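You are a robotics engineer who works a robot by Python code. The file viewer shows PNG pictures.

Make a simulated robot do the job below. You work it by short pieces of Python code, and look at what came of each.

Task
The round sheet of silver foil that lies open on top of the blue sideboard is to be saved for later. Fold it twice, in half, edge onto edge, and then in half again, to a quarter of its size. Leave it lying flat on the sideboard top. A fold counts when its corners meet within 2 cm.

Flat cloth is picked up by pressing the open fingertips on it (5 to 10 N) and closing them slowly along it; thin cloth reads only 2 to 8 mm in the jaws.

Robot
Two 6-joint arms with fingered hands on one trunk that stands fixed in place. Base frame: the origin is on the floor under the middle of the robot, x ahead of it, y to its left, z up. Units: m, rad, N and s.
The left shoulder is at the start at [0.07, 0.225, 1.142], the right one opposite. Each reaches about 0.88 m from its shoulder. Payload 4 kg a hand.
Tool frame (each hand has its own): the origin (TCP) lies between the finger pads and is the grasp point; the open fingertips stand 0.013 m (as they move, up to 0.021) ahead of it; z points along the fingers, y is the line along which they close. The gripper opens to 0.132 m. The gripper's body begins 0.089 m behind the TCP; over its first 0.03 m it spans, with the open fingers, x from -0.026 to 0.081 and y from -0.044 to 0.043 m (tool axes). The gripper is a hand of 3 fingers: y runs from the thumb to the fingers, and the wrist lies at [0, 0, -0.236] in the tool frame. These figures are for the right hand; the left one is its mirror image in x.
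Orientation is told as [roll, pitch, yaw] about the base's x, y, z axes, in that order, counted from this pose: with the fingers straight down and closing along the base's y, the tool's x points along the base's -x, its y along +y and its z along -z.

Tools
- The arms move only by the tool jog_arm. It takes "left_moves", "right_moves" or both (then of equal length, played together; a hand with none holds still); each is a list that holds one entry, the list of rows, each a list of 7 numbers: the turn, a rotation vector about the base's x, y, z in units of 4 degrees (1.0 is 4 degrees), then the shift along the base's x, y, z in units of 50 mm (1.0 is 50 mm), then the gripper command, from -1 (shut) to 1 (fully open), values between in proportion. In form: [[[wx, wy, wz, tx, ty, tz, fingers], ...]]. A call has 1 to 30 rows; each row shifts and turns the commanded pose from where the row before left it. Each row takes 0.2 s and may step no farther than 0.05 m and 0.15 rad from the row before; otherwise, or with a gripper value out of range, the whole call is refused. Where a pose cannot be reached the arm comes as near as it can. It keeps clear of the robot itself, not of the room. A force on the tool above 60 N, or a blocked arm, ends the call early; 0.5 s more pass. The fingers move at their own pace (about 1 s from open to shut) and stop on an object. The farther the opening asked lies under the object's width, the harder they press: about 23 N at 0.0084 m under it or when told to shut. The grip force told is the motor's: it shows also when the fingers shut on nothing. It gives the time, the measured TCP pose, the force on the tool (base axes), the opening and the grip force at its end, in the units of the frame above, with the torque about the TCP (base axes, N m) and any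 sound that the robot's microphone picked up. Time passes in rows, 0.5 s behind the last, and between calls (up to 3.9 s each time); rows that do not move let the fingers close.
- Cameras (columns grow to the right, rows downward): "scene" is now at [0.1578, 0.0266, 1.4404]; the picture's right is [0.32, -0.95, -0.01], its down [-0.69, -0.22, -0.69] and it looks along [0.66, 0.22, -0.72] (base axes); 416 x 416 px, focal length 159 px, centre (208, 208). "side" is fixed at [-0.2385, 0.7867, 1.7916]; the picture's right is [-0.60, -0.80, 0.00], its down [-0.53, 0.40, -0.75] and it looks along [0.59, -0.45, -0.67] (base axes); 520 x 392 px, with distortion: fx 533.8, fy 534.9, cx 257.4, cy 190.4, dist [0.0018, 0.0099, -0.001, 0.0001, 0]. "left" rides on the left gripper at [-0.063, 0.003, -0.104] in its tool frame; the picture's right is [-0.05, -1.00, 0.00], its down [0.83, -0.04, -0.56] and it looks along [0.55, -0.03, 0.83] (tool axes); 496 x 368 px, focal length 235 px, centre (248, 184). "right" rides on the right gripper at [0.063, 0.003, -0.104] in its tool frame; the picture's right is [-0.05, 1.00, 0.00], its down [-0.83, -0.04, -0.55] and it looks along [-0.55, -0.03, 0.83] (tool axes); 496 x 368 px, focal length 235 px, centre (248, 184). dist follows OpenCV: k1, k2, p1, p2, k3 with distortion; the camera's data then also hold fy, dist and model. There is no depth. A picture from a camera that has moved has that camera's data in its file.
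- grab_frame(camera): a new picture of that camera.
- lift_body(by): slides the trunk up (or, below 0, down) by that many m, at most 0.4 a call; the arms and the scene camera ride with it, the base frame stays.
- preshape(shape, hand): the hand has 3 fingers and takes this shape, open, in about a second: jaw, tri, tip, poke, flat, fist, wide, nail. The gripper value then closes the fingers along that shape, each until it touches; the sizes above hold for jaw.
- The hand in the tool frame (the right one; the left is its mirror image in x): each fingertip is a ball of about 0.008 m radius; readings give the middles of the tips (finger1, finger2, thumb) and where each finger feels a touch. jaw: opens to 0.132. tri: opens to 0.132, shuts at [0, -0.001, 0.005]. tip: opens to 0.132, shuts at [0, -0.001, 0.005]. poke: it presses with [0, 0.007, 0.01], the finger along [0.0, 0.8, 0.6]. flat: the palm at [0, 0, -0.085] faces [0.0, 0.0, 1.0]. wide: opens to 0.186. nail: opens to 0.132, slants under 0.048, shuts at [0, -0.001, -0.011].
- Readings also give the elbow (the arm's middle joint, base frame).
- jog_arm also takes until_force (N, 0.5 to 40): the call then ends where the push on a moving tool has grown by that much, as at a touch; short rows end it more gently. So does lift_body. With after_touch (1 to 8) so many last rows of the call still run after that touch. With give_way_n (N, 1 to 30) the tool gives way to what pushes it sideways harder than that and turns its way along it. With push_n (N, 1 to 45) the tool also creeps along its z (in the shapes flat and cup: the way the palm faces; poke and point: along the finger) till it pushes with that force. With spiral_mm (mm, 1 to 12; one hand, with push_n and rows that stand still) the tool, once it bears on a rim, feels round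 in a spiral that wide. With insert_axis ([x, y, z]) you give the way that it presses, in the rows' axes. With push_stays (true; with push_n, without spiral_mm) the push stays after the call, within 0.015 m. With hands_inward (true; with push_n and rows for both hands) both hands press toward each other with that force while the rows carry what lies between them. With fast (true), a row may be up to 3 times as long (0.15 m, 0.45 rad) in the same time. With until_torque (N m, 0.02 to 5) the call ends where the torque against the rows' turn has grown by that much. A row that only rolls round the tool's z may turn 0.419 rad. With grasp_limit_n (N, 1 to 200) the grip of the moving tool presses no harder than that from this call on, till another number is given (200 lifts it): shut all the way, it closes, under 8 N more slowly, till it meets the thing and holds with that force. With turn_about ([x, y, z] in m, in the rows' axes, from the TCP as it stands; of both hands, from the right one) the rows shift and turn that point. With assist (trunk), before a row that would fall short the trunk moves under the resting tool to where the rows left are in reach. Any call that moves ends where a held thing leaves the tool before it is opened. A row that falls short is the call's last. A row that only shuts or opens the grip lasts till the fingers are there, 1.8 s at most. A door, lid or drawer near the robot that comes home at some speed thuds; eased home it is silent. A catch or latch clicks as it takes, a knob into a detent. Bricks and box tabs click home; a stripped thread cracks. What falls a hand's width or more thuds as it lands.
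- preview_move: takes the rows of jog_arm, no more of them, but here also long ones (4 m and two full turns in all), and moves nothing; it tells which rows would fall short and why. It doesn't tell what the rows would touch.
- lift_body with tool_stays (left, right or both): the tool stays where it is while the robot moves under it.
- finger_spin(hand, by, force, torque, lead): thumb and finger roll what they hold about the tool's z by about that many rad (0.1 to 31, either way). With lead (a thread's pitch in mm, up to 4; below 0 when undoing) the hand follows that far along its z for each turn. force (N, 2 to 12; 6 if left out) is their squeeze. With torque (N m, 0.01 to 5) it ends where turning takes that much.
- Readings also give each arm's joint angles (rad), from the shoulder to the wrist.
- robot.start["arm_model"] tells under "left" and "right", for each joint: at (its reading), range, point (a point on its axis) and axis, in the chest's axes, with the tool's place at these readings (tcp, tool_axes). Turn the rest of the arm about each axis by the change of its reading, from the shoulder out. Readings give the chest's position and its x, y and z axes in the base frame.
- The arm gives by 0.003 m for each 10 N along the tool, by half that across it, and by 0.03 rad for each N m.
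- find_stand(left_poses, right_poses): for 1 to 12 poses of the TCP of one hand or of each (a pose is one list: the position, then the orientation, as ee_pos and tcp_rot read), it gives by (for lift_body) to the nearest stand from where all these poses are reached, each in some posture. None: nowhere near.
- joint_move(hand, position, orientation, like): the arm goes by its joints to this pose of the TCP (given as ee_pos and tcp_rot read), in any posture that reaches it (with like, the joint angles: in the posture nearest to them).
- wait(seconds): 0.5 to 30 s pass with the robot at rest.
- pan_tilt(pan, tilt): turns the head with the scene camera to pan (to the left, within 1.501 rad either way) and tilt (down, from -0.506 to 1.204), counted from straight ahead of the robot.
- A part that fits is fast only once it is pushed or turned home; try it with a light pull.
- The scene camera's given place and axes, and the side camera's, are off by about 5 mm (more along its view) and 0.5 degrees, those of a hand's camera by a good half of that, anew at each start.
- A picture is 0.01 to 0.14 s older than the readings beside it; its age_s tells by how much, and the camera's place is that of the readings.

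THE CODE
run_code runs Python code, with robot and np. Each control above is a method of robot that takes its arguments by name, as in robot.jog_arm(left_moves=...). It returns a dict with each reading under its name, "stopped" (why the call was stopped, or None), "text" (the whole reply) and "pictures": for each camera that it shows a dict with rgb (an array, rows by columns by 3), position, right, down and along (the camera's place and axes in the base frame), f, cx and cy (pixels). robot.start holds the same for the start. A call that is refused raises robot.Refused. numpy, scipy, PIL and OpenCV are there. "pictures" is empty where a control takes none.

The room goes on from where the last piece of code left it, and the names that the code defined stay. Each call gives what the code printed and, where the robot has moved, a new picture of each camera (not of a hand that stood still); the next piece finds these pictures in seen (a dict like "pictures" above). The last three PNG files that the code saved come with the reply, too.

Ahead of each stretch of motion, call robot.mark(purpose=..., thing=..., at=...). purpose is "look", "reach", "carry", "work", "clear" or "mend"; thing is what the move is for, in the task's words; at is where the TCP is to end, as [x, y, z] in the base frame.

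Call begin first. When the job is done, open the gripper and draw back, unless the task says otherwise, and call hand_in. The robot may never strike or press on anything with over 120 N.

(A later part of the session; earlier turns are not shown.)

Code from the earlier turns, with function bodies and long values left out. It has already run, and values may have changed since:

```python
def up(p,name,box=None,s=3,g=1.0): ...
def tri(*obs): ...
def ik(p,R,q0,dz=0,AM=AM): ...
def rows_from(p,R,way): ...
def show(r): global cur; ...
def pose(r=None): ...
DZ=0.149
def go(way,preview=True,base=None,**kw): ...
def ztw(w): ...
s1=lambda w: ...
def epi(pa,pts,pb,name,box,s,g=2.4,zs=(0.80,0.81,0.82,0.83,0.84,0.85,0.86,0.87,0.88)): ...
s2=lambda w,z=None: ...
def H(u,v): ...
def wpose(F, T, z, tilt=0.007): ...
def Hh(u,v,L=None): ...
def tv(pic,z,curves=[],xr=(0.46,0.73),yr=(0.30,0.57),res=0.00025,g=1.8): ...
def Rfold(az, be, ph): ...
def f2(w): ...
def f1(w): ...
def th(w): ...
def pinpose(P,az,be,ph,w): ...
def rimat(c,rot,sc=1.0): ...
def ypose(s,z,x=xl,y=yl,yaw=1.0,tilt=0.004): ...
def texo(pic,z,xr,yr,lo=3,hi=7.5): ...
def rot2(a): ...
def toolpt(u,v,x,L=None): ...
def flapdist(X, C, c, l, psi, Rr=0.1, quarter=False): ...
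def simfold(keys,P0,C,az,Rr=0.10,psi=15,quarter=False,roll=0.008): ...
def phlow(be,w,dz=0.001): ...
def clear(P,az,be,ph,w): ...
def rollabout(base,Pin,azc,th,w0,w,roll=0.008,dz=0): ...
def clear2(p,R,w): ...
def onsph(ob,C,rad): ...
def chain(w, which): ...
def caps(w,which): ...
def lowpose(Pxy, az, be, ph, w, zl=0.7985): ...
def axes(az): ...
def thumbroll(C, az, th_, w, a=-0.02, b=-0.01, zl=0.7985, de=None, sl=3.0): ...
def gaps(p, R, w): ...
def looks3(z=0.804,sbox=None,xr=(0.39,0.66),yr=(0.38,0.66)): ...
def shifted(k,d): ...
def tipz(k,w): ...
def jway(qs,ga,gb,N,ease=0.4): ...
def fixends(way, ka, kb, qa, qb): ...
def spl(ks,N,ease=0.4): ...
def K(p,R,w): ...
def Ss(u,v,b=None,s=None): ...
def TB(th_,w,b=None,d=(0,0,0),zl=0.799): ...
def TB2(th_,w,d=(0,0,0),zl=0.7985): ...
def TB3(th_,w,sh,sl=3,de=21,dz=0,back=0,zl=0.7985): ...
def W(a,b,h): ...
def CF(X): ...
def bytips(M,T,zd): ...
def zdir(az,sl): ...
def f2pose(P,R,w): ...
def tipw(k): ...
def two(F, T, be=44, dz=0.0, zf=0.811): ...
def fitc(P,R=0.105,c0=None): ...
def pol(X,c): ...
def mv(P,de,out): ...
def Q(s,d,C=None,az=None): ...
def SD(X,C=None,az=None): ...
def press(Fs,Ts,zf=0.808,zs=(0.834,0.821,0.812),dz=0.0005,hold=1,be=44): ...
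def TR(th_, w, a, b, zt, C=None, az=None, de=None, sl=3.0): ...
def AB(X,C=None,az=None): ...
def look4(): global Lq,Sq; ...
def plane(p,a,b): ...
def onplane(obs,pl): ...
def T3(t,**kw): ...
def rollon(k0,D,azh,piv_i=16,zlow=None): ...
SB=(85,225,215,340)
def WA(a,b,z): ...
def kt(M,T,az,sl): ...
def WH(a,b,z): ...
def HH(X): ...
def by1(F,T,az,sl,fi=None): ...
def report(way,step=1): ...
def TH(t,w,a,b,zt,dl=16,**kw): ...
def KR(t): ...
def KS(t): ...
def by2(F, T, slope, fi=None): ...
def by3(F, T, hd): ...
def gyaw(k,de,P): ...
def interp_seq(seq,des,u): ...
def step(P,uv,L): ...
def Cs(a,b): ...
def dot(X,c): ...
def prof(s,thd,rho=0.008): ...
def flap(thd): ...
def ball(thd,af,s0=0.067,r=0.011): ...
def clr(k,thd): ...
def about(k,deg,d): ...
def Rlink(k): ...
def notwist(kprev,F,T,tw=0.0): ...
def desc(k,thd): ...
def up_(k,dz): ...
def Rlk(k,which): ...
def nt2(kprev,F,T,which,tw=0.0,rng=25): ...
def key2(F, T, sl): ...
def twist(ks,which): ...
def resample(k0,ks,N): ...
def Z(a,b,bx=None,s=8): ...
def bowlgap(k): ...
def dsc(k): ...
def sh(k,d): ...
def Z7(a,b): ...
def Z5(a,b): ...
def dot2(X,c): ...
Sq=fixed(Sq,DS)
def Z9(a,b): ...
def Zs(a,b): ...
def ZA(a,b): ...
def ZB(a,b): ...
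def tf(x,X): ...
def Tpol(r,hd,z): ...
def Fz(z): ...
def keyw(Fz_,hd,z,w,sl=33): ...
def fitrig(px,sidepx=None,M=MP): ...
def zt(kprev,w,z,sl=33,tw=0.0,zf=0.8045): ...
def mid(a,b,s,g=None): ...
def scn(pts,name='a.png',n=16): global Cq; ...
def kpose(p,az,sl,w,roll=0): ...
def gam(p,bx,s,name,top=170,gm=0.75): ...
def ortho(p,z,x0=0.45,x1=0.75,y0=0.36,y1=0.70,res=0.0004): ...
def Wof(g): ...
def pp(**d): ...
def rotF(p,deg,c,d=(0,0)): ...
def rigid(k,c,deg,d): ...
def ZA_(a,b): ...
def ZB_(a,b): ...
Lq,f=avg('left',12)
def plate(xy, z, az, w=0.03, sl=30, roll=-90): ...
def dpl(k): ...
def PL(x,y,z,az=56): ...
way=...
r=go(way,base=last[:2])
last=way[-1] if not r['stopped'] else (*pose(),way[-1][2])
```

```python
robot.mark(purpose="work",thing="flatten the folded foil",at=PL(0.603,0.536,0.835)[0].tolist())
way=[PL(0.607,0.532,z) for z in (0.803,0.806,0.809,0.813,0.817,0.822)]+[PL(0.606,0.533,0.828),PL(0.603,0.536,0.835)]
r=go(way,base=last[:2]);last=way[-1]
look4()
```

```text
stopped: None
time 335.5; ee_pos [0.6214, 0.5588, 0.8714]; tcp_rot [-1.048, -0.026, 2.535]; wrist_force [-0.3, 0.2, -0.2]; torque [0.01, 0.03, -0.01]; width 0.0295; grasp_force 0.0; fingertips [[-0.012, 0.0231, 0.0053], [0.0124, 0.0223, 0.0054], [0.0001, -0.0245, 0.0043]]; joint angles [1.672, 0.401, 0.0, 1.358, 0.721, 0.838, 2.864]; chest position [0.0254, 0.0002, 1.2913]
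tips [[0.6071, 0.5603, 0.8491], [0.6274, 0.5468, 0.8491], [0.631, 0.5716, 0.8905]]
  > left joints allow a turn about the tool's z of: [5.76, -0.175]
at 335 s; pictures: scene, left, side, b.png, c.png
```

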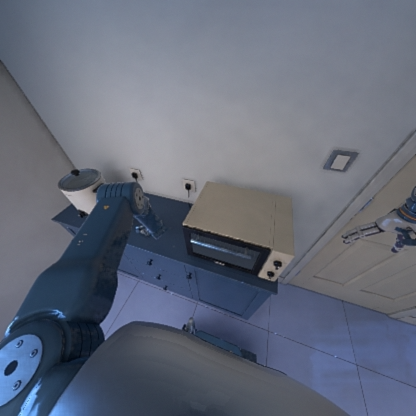

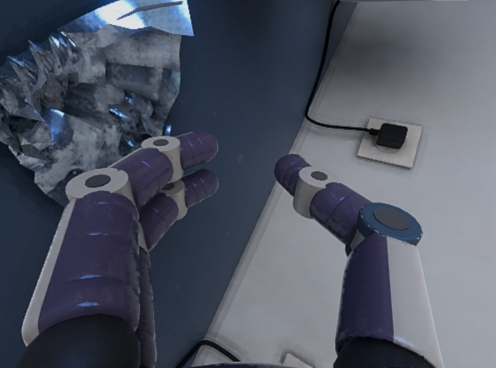

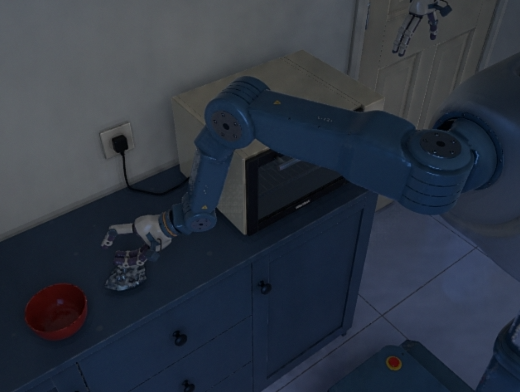

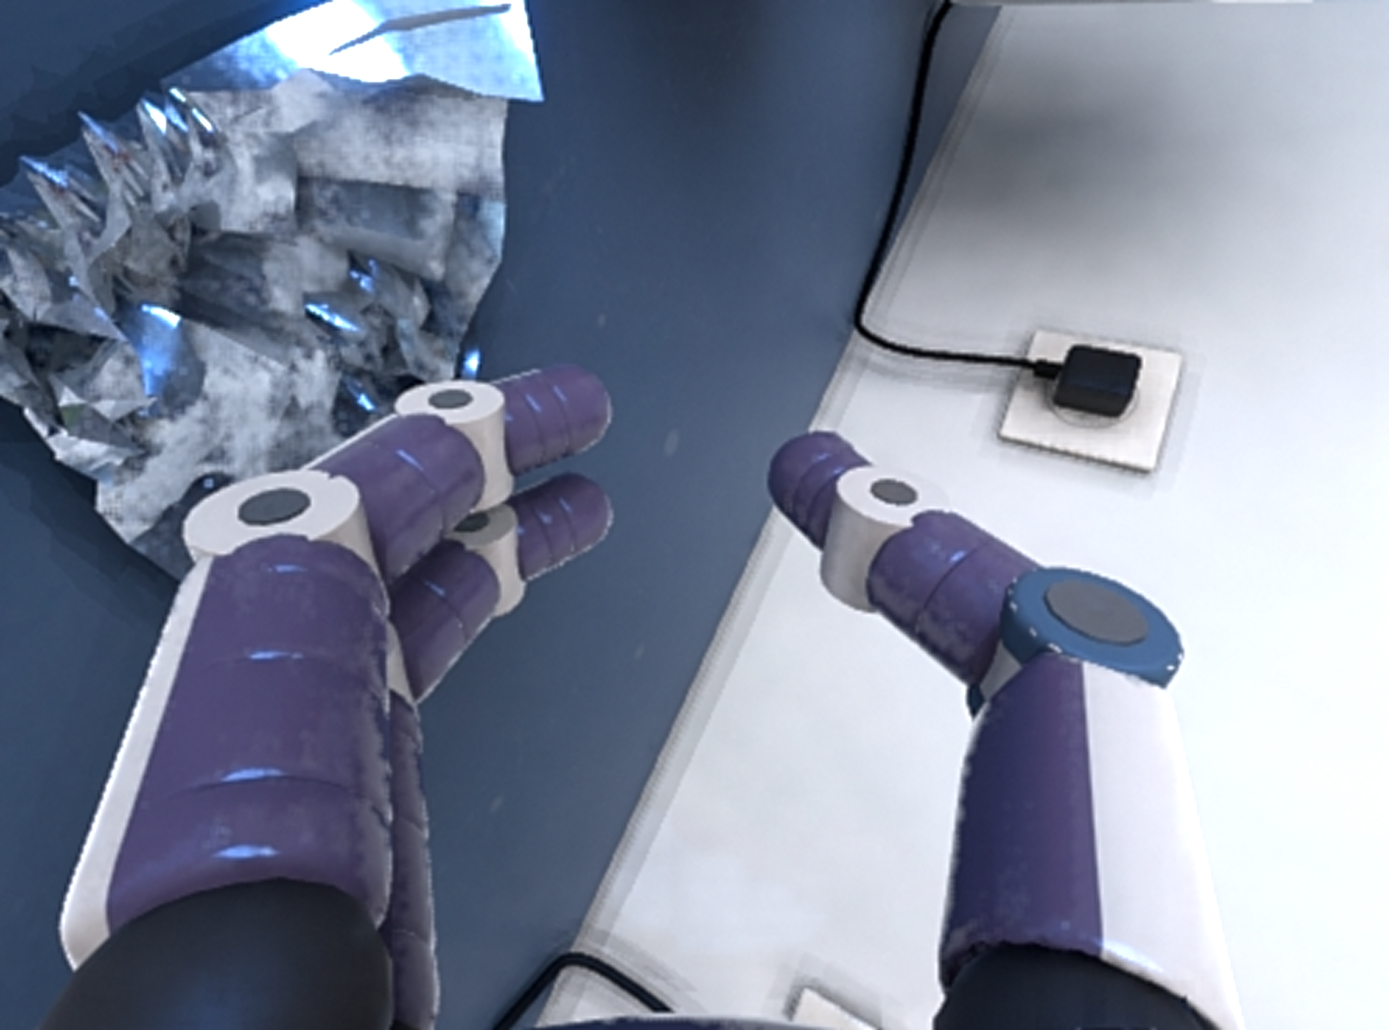

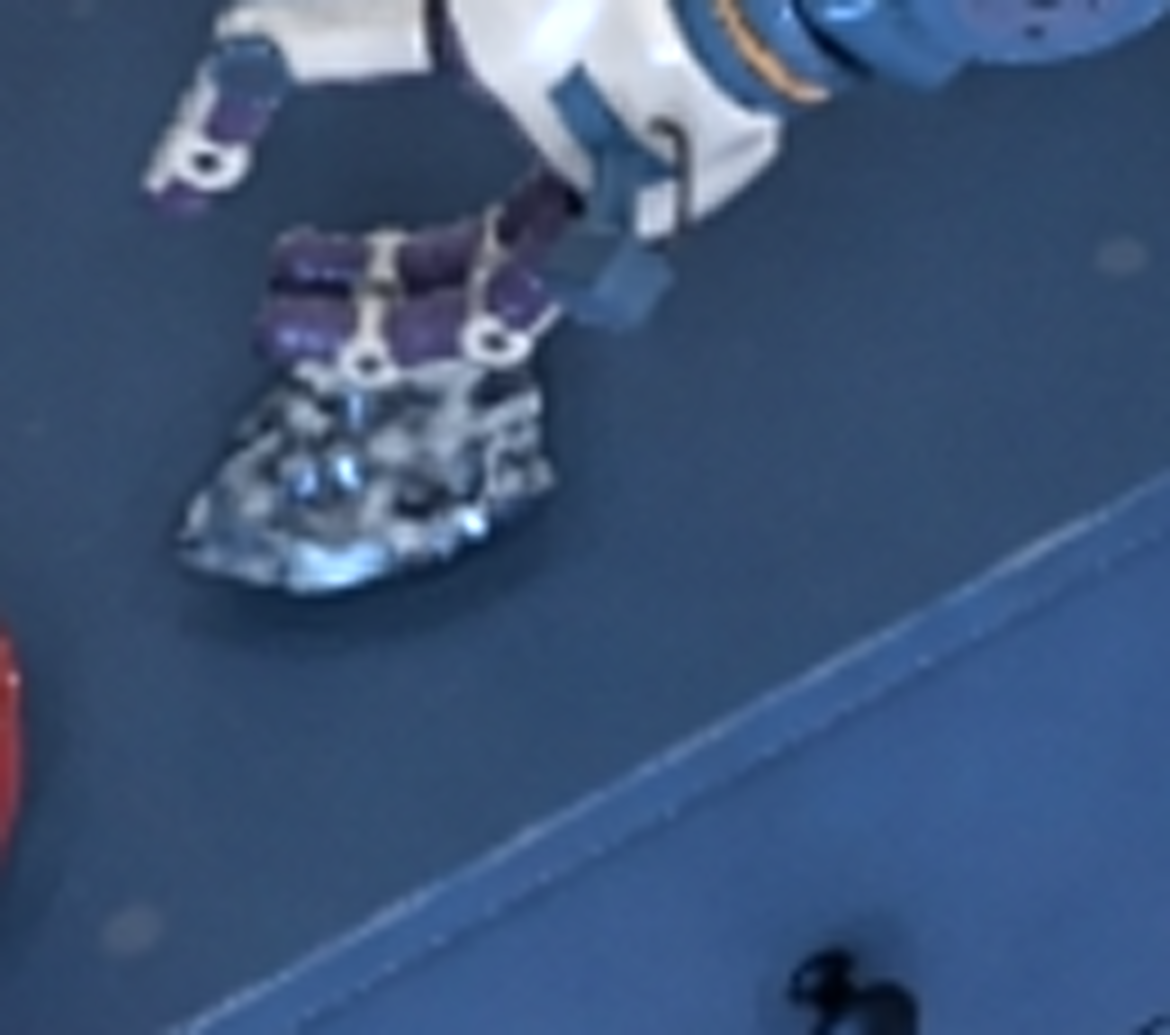

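```python
L335=Lq;S335=Sq
for n,o in dict(C2=(Hh(541,100),Ss(178,545)),Cb=(Hh(524,0),Ss(178,548)),mid=(Hh(275,30),Ss(320,585)),sp=(Hh(85,120),Ss(470,525)),arc=(Hh(500,255),Ss(235,445))).items():
    X,e=tri(*o);print(n,X.round(3),np.round(e,4))
print(Lq['position'])
pp(A=(0.537,0.524,0.825),B=(0.631,0.517,0.805),E=(0.610,0.510,0.81))
gam(Sq,(95,235,160,300),16,'a.png',top=190,gm=0.6)
```

```text
C2 [0.583 0.607 0.826] [0.0006 0.0006]
Cb [0.57  0.609 0.834] [0.0035 0.0035]
mid [0.557 0.581 0.813] [0.0027 0.0027]
sp [0.543 0.546 0.827] [0.0004 0.0004]
arc [0.599 0.582 0.827] [0.0029 0.0029]
[0.5181 0.5174 0.9232]
{'A': [-183.0, 219.0], 'B': [364.0, 580.0], 'E': [282.0, 584.0]}
at 335 s; pictures: a.png
```

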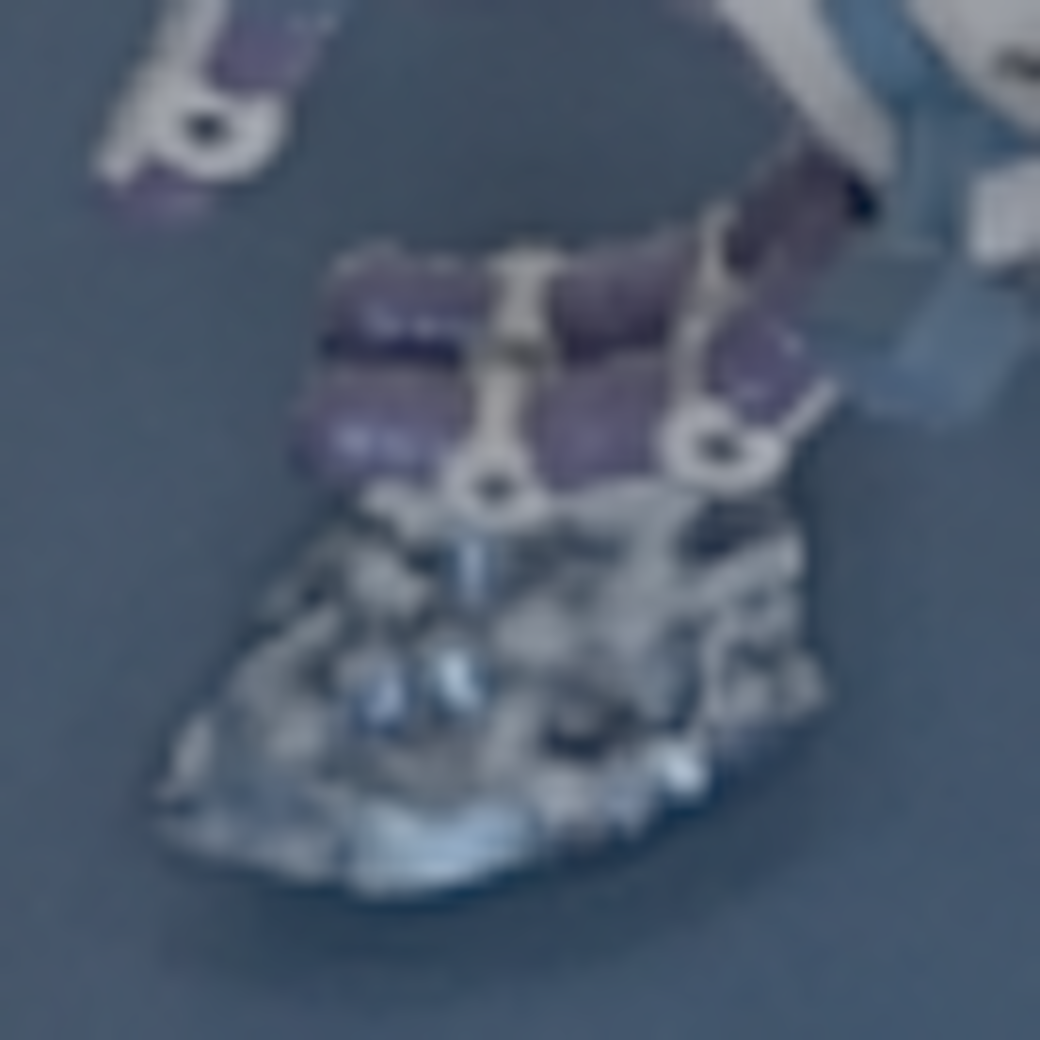

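```python
kk=PL(0.580,0.562,0.801,az=58);dpl(kk)
robot.mark(purpose="work",thing="flatten the folded foil",at=kk[0].tolist())
way=[PL(0.598,0.542,0.840),PL(0.590,0.551,0.842,57),PL(0.583,0.559,0.841,58)]+[PL(0.580,0.562,z,58) for z in (0.836,0.830,0.824,0.819,0.814)]
r=go(way,base=last[:2]);last=way[-1]
look4()
```

```text
f1 [[0.582, 0.587, 0.807], [0.57, 0.569, 0.801], [0.552, 0.541, 0.806], [0.533, 0.508, 0.852]]
f2 [[0.602, 0.574, 0.806], [0.59, 0.555, 0.801], [0.573, 0.528, 0.806], [0.553, 0.495, 0.852]]
[1.57 0.44 0.   1.28 0.69 0.82 2.92] 0.0 ([0.001, 0.001, 0.093, 0.043, 0.053, 0.072], 0.099) 0.056
stopped: None
time 337.5; ee_pos [0.5968, 0.5858, 0.8505]; tcp_rot [-1.047, -0.026, 2.57]; wrist_force [0.6, -1.2, -0.4]; torque [0.03, 0.03, 0.0]; width 0.0295; grasp_force 0.1; fingertips [[-0.012, 0.0231, 0.0053], [0.0124, 0.0223, 0.0054], [0.0001, -0.0245, 0.0043]]; joint angles [1.613, 0.449, 0.0, 1.325, 0.682, 0.836, 2.911]; chest position [0.0252, 0.0004, 1.2913]
tips [[0.5824, 0.5868, 0.8282], [0.6032, 0.574, 0.8282], [0.6059, 0.5989, 0.8696]]
  > left joints allow a turn about the tool's z of: [5.76, -0.175]
at 337 s; pictures: scene, left, side, b.png, c.png
```

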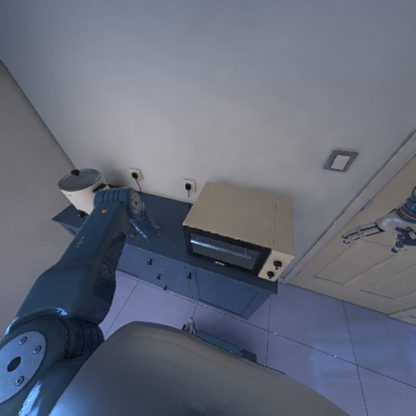

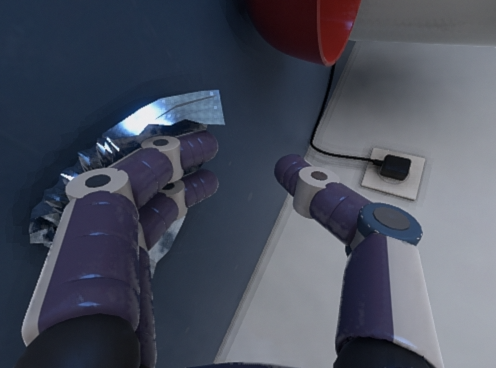

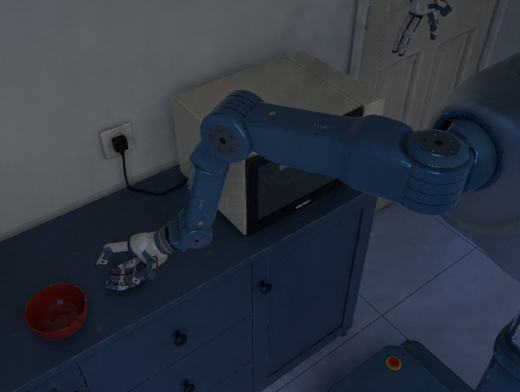

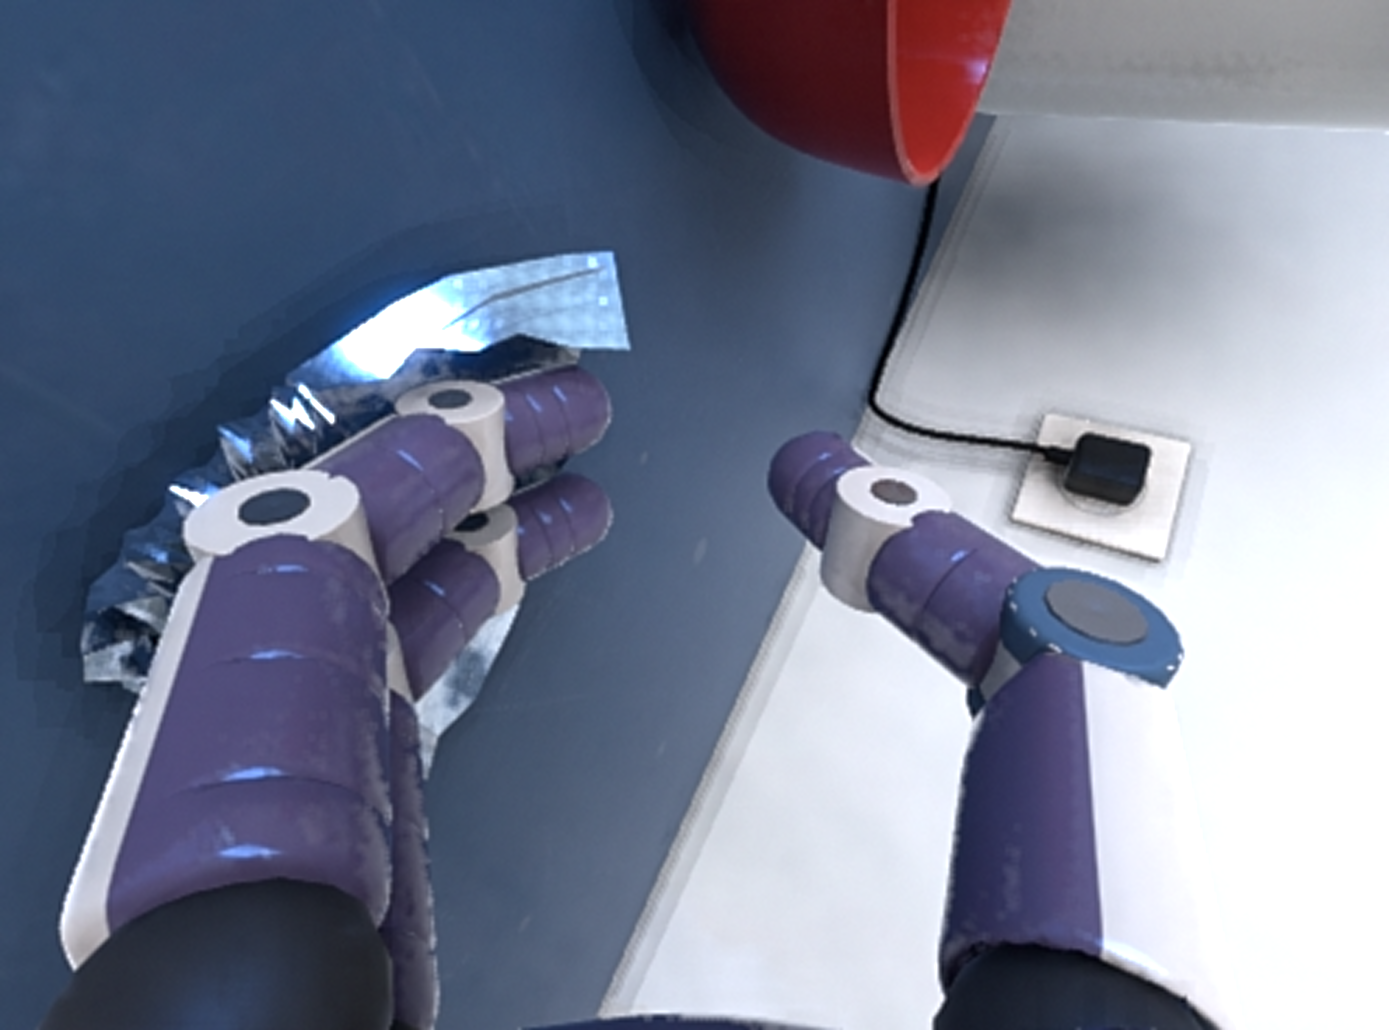

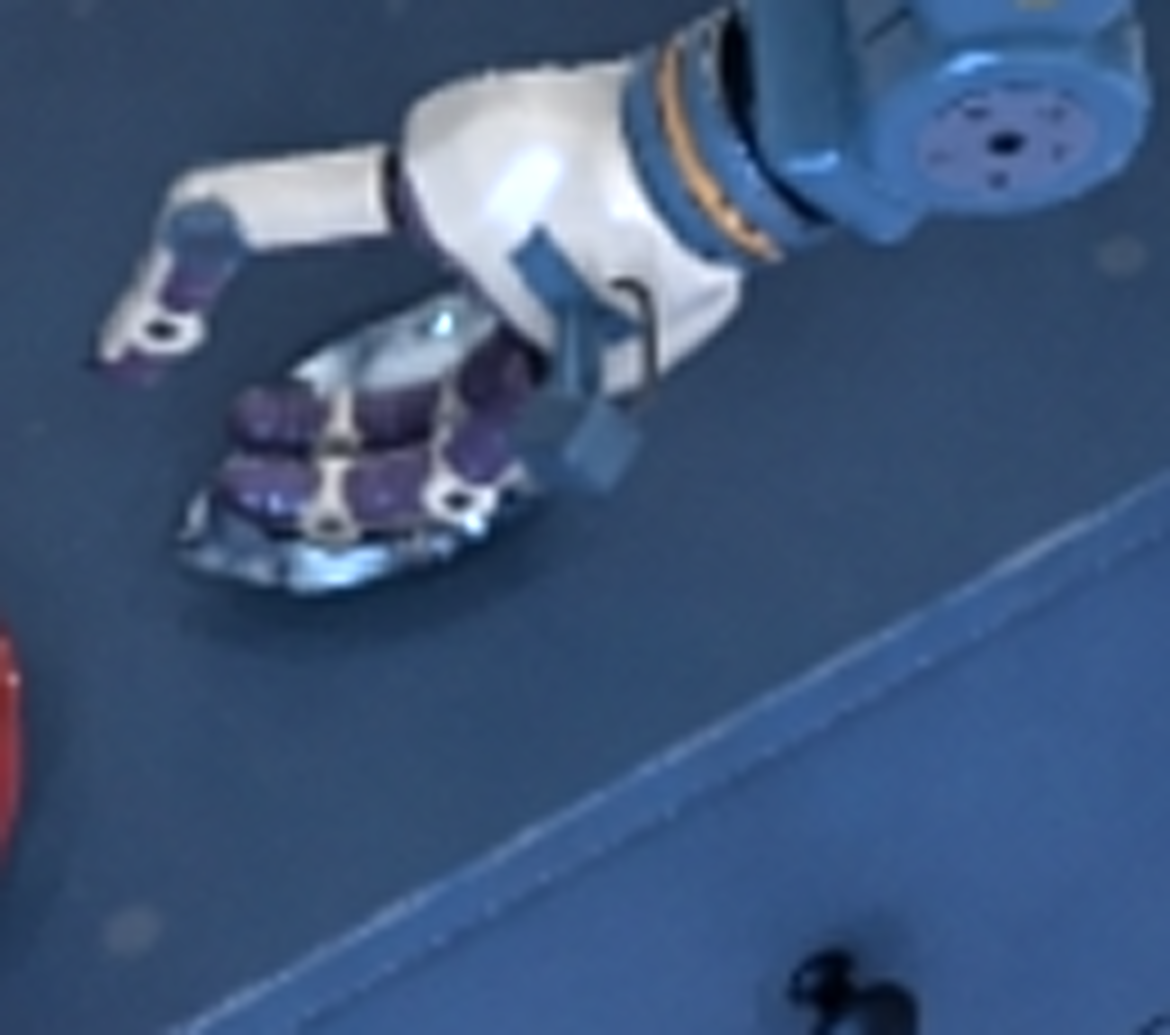

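```python
L337=Lq;S337=Sq
for n,o in dict(C2=(Hh(541,100,L335),Hh(629,348)),slit0=(Hh(330,53,L335),Hh(447,327)),slit1=(Hh(510,8,L335),Hh(603,268)),sp=(Hh(165,90,L335),Hh(285,383)),sp2=(Hh(82,115,L335),Hh(220,428)),sp3=(Hh(22,158,L335),Hh(170,487)),k=(Hh(408,72,L335),Hh(520,335)),k2=(Hh(308,70,L335),Hh(420,350))).items():
    X,e=tri(*o);print(n,X.round(3),np.round(e,4))
for n,o in dict(A=(Hh(85,680),Ss(548,480,b=SB)),Cf=(Hh(612,252),Ss(180,555))).items():
    X,e=tri(*o);print(n,X.round(3),np.round(e,4))
```

```text
C2 [0.576 0.597 0.837] [0.0007 0.0007]
slit0 [0.558 0.58  0.819] [0.0001 0.0001]
slit1 [0.567 0.605 0.831] [0.0008 0.0008]
sp [0.551 0.561 0.809] [0.0009 0.0009]
sp2 [0.547 0.551 0.811] [0.0005 0.0005]
sp3 [0.546 0.542 0.814] [0.0005 0.0005]
k [0.564 0.586 0.826] [0.0001 0.0001]
k2 [0.558 0.575 0.819] [0.0007 0.0007]
A [0.541 0.523 0.83 ] [0.001 0.001]
Cf [0.571 0.61  0.83 ] [0.0034 0.0034]
at 337 s; pictures: none, as the robot has not moved
```

```python
am=robot.start['arm_model']['left']
print([j['range'] for j in am['joints']] if 'joints' in am else am)
print(DZ)
for w in (0,0.03,0.08,0.13,0.18): print(w,chain(w,'f2').round(4).tolist())
for az in (20,35,50,62):
  for sl in (5,10):
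    k=kpose((0.59,0.59,0.85),az,sl,0.03,-90)
    q,e=ik(k[0],k[1],np.array([1.6,0.5,0,1.3,0.5,0.8,2.8]),DZ);print(az,sl,q.round(2),round(e,4))
```

```text
{'at': [2.32879, 0.41993, 0.0, 1.12102, -0.29845, -1.15907, 1.36293], 'range': [[-1.15192, 2.96706], [-0.40143, 2.56563], [0.0, 0.0], [0.03491, 2.51327], [-2.86234, 2.86234], [-2.00713, 2.00713], [-3.00197, 3.00197]], 'point': [[0.048, 0.155, 0.0014], [0.048, 0.225, 0.0014], [0.111, 0.2644, 0.0633], [0.279, 0.3565, 0.1865], [0.3804, 0.3855, 0.1762], [0.5778, 0.4238, 0.0977], [0.5801, 0.4235, 0.0428]], 'axis': [[0.0, -1.0, 0.0], [-0.7013, 0.0, 0.7129], [0.0, 0.0, 0.0], [-0.2907, 0.9131, -0.2859], [-0.9145, -0.1773, 0.3636], [0.1951, -0.9807, 0.0126], [-0.0412, 0.0046, 0.9991]], 'slides': [False, False, False, False, False, False, False], 'tcp': [0.5875, 0.4227, -0.1384], 'tool_axes': [[-0.9991, 0.0111, -0.0413], [0.0113, 0.9999, -0.0041], [0.0412, -0.0046, -0.9991]]}
0.149
0 [[0.012, 0.008, 0.005, 0.008], [0.012, 0.025, -0.0105, 0.0095], [0.012, 0.042, -0.0388, 0.0105], [0.012, 0.028, -0.1, 0.011]]
0.03 [[0.012, 0.023, 0.005, 0.008], [0.012, 0.038, -0.0124, 0.0095], [0.012, 0.049, -0.0435, 0.0105], [0.012, 0.028, -0.1, 0.011]]
0.08 [[0.012, 0.048, 0.005, 0.008], [0.012, 0.054, -0.0172, 0.0095], [0.012, 0.0557, -0.0502, 0.0105], [0.012, 0.028, -0.1, 0.011]]
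0.13 [[0.012, 0.073, 0.005, 0.008], [0.012, 0.073, -0.018, 0.0095], [0.012, 0.066, -0.0502, 0.0105], [0.012, 0.028, -0.1, 0.011]]
0.18 [[0.012, 0.098, 0.005, 0.008], [0.012, 0.098, -0.018, 0.0095], [0.012, 0.066, -0.0261, 0.0105], [0.012, 0.028, -0.1, 0.011]]
20 5 [ 1.56  0.74  0.    1.49 -0.33  1.34  3.  ] 0.0787
20 10 [ 1.6   0.77  0.    1.51 -0.36  1.25  3.  ] 0.0682
35 5 [1.43 0.5  0.   1.3  0.2  1.29 3.  ] 0.0668
35 10 [1.52 0.56 0.   1.4  0.12 1.22 3.  ] 0.0582
50 5 [1.27 0.35 0.   1.02 0.63 1.22 3.  ] 0.0334
50 10 [1.38 0.38 0.   1.15 0.59 1.16 3.  ] 0.0317
62 5 [1.28 0.31 0.   1.   0.83 1.23 3.  ] 0.0014
62 10 [1.36 0.33 0.   1.09 0.82 1.16 3.  ] 0.0022
at 337 s; pictures: none, as the robot has not moved
```

```python
way=[PL(0.580,0.562,z,58) for z in (0.811,0.808,0.805,0.803,0.801,0.801,0.801)]
r=go(way,base=last[:2]);last=way[-1]
look4()
```

```text
stopped: None
time 339.3; ee_pos [0.597, 0.5842, 0.8367]; tcp_rot [-1.046, -0.025, 2.569]; wrist_force [0.4, 0.0, 1.1]; torque [-0.05, -0.01, 0.01]; width 0.0305; grasp_force 0.1; fingertips [[-0.0117, 0.0217, 0.0049], [0.0127, 0.0224, 0.0044], [0.0001, -0.0245, 0.0043]]; joint angles [1.569, 0.435, 0.0, 1.281, 0.693, 0.822, 2.922]; chest position [0.025, 0.0001, 1.2913]
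tips [[0.5831, 0.5853, 0.8158], [0.6032, 0.5714, 0.8148], [0.6062, 0.5973, 0.8557]]
  > left_mean force: [-0.06, -0.02, 1.36]
  > left joints allow a turn about the tool's z of: [5.76, -0.175]
at 339 s; pictures: scene, left, side, b.png, c.png
```

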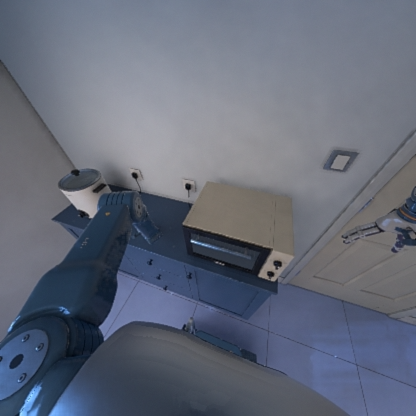

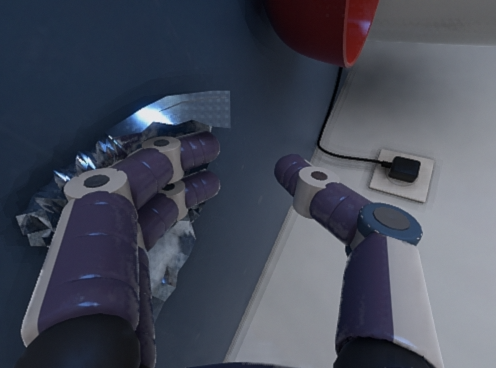

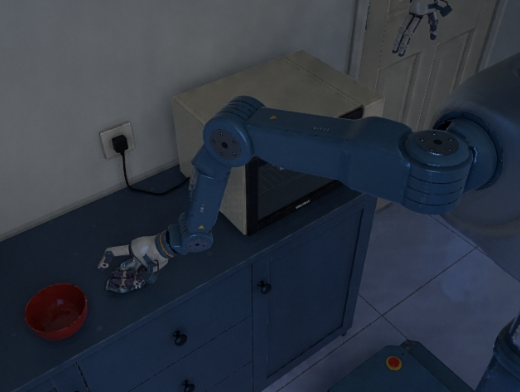

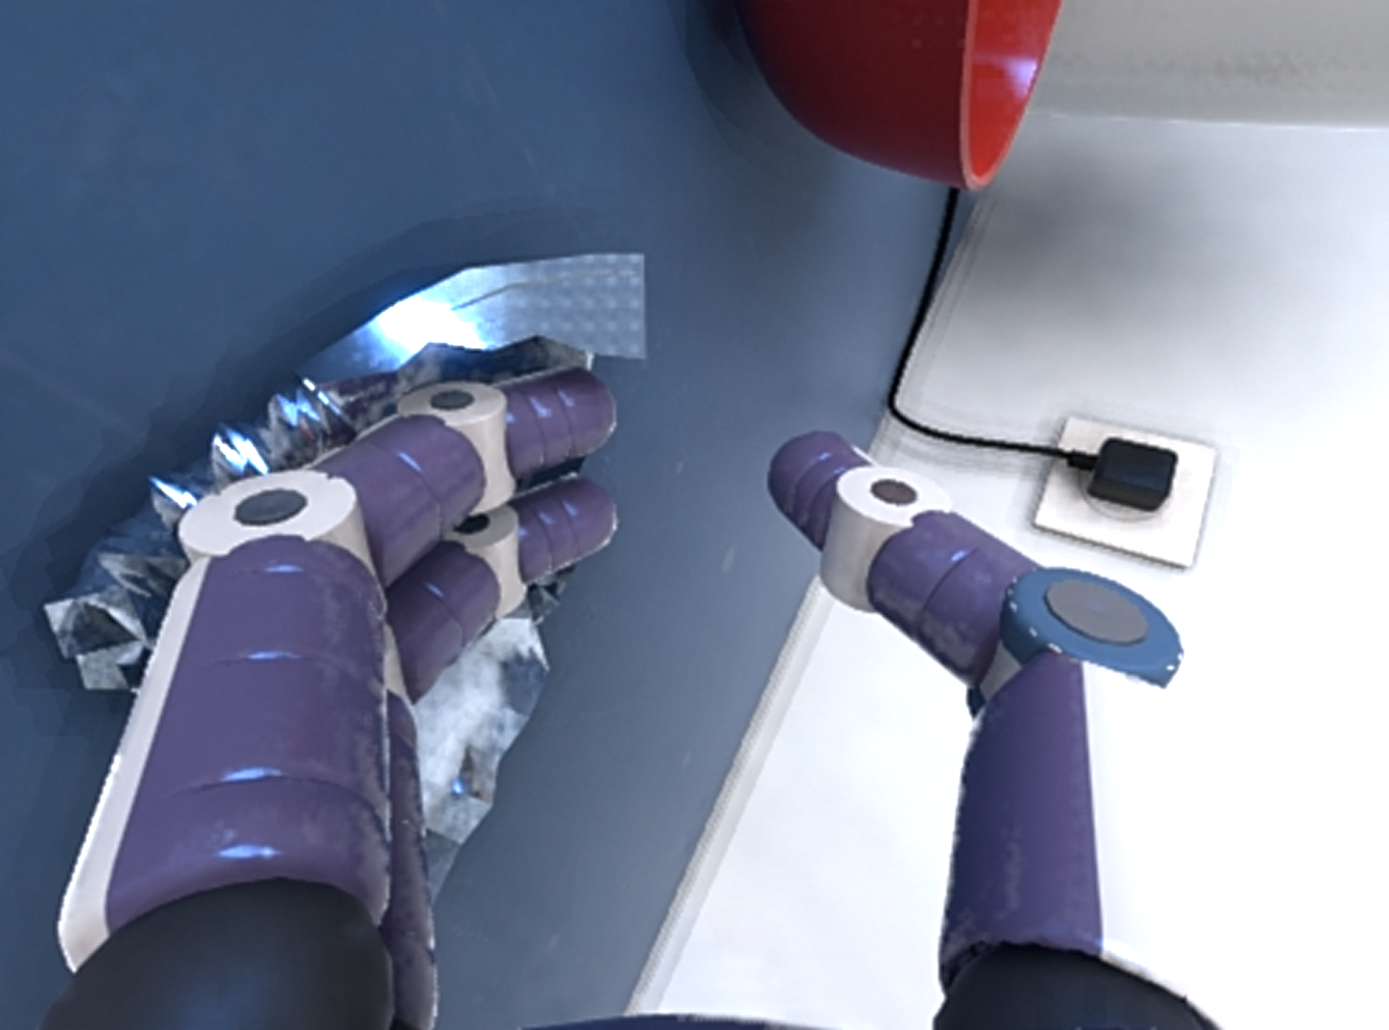

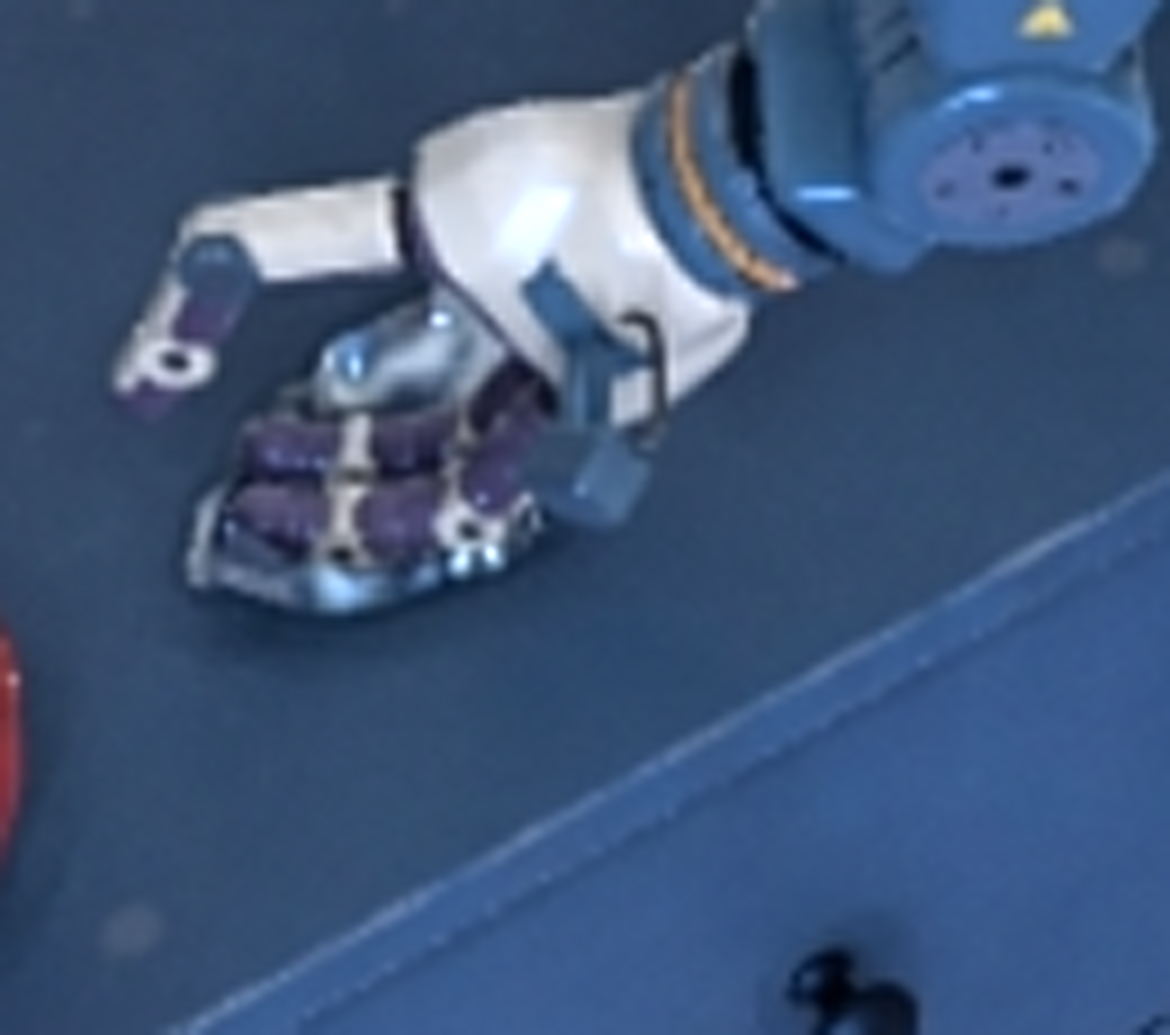

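```python
kF=kpose((0.592,0.590,0.905),66,14,0.03,-88);kF=(kF[0],kF[1],last[2])
ks=[last,PL(0.580,0.562,0.812,58),PL(0.580,0.562,0.830,58.5),kF]
way=[PL(0.580,0.562,z,58) for z in (0.803,0.806,0.810,0.815,0.822,0.830)]+[mid(PL(0.580,0.562,0.830,58),kF,s) for s in (0.15,0.35,0.55,0.75,0.92,1)]
for k in way[5:]:
    q,e=ik(k[0],k[1],np.array([1.6,0.5,0,1.3,0.5,0.8,2.8]),DZ);print(q.round(2),round(e,4),gaps(k[0],k[1],0.03),bowlgap(k))
print(robot.preview_move(left_moves=[rows_from(*last[:2],way)])['text'])
```

```text
[1.67 0.47 0.   1.38 0.66 0.85 2.89] 0.0 ([0.03, 0.03, 0.122, 0.072, 0.082, 0.101], 0.099) 0.056
[1.66 0.46 0.   1.38 0.69 0.9  2.89] 0.0 ([0.035, 0.034, 0.127, 0.073, 0.084, 0.101], 0.092) 0.055
[1.65 0.43 0.   1.38 0.73 0.97 2.9 ] 0.0 ([0.041, 0.04, 0.133, 0.076, 0.086, 0.1], 0.084) 0.054
[1.64 0.41 0.   1.36 0.76 1.03 2.91] 0.0 ([0.048, 0.047, 0.138, 0.078, 0.089, 0.099], 0.077) 0.052
[1.62 0.39 0.   1.35 0.8  1.08 2.91] 0.0 ([0.052, 0.051, 0.142, 0.08, 0.091, 0.098], 0.07) 0.051
[1.61 0.38 0.   1.33 0.83 1.13 2.91] 0.0 ([0.056, 0.055, 0.144, 0.082, 0.093, 0.097], 0.065) 0.05
[1.6  0.37 0.   1.32 0.85 1.15 2.91] 0.0 ([0.058, 0.057, 0.145, 0.083, 0.094, 0.096], 0.063) 0.05
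every row is in reach
left fingertips at the last pose, as now bent (base frame): [[0.58, 0.594, 0.883], [0.602, 0.584, 0.882], [0.596, 0.597, 0.927]]
at 339 s; pictures: scene, side
```

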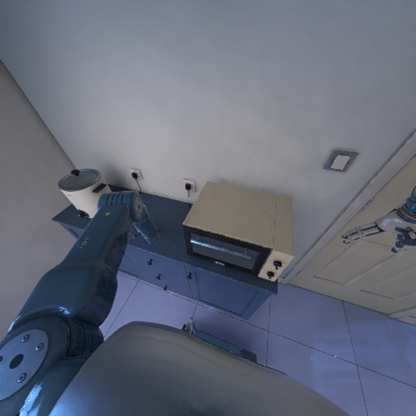

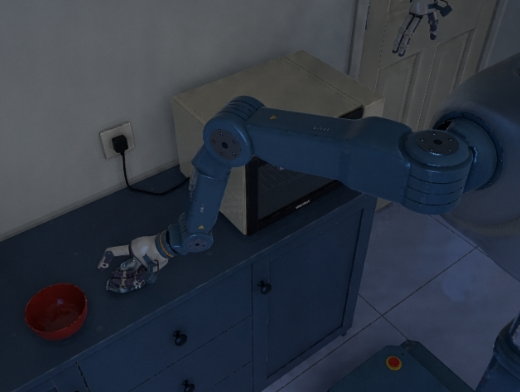

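```python
robot.mark(purpose="reach",thing="folded foil, to press it with the flat hand",at=kF[0].tolist())
r=go(way,base=last[:2]);last=way[-1]
Lm=r['pictures']['left']
r=robot.preshape(shape='flat',hand='left');show(r)
print(r['left_fingertips'])
look4()
```

```text
stopped: None
time 342.0; ee_pos [0.5927, 0.5873, 0.9041]; tcp_rot [-1.326, -0.031, 2.714]; wrist_force [-0.3, 0.3, -0.6]; torque [0.01, 0.01, 0.0]; width 0.0297; grasp_force 0.0; fingertips [[-0.0121, 0.0227, 0.0055], [0.0118, 0.0235, 0.0049], [0.0001, -0.0245, 0.0043]]; joint angles [1.593, 0.365, 0.0, 1.318, 0.852, 1.15, 2.911]; chest position [0.0251, 0.0002, 1.2913]
tips [[0.581, 0.5925, 0.8811], [0.6024, 0.5819, 0.8798], [0.5976, 0.5962, 0.9268]]
  > left joints allow a turn about the tool's z of: [5.76, -0.175]
Traceback (most recent call last):
  File "code306", line 3, in <module>
    Lm=r['pictures']['left']
       ~~~~~~~~~~~~~^^^^^^^^
KeyError: 'left'
at 342 s; pictures: scene, left, side
```

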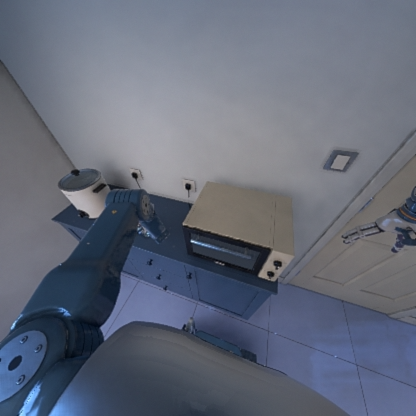

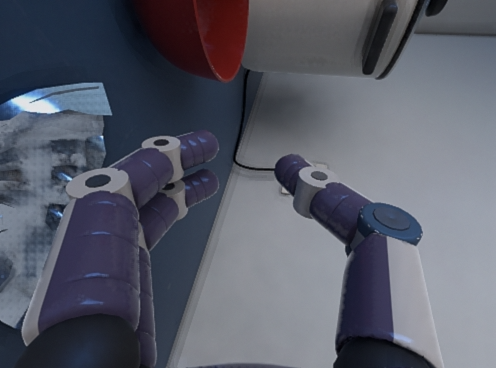

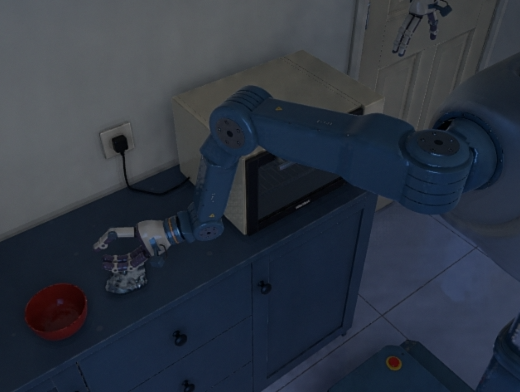

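```python
look4();L342=Lq;S342=Sq;up(Lq,'a.png',s=2.8,g=1.6)
r=robot.preshape(shape='flat',hand='left');show(r)
print(r['left_fingertips'])
look4()
```

```text
stopped: None
time 342.9; ee_pos [0.5928, 0.5875, 0.9041]; tcp_rot [-1.328, -0.031, 2.714]; wrist_force [0.2, 0.0, 0.6]; torque [0.01, -0.03, 0.0]; width 0.0001; grasp_force 0.0; fingertips [[-0.0118, 0.0238, 0.015], [0.012, 0.0239, 0.015], [-0.0001, 0.0234, 0.001]]; joint angles [1.593, 0.365, 0.0, 1.316, 0.852, 1.15, 2.911]; chest position [0.0252, 0.0003, 1.2913]
tips [[0.585, 0.6008, 0.8778], [0.6066, 0.5909, 0.8769], [0.5901, 0.5836, 0.8812]]
[[-0.0118, 0.0238, 0.015], [0.012, 0.0239, 0.015], [-0.0001, 0.0234, 0.001]]
at 343 s; pictures: scene, left, side, a.png, b.png, c.png
```

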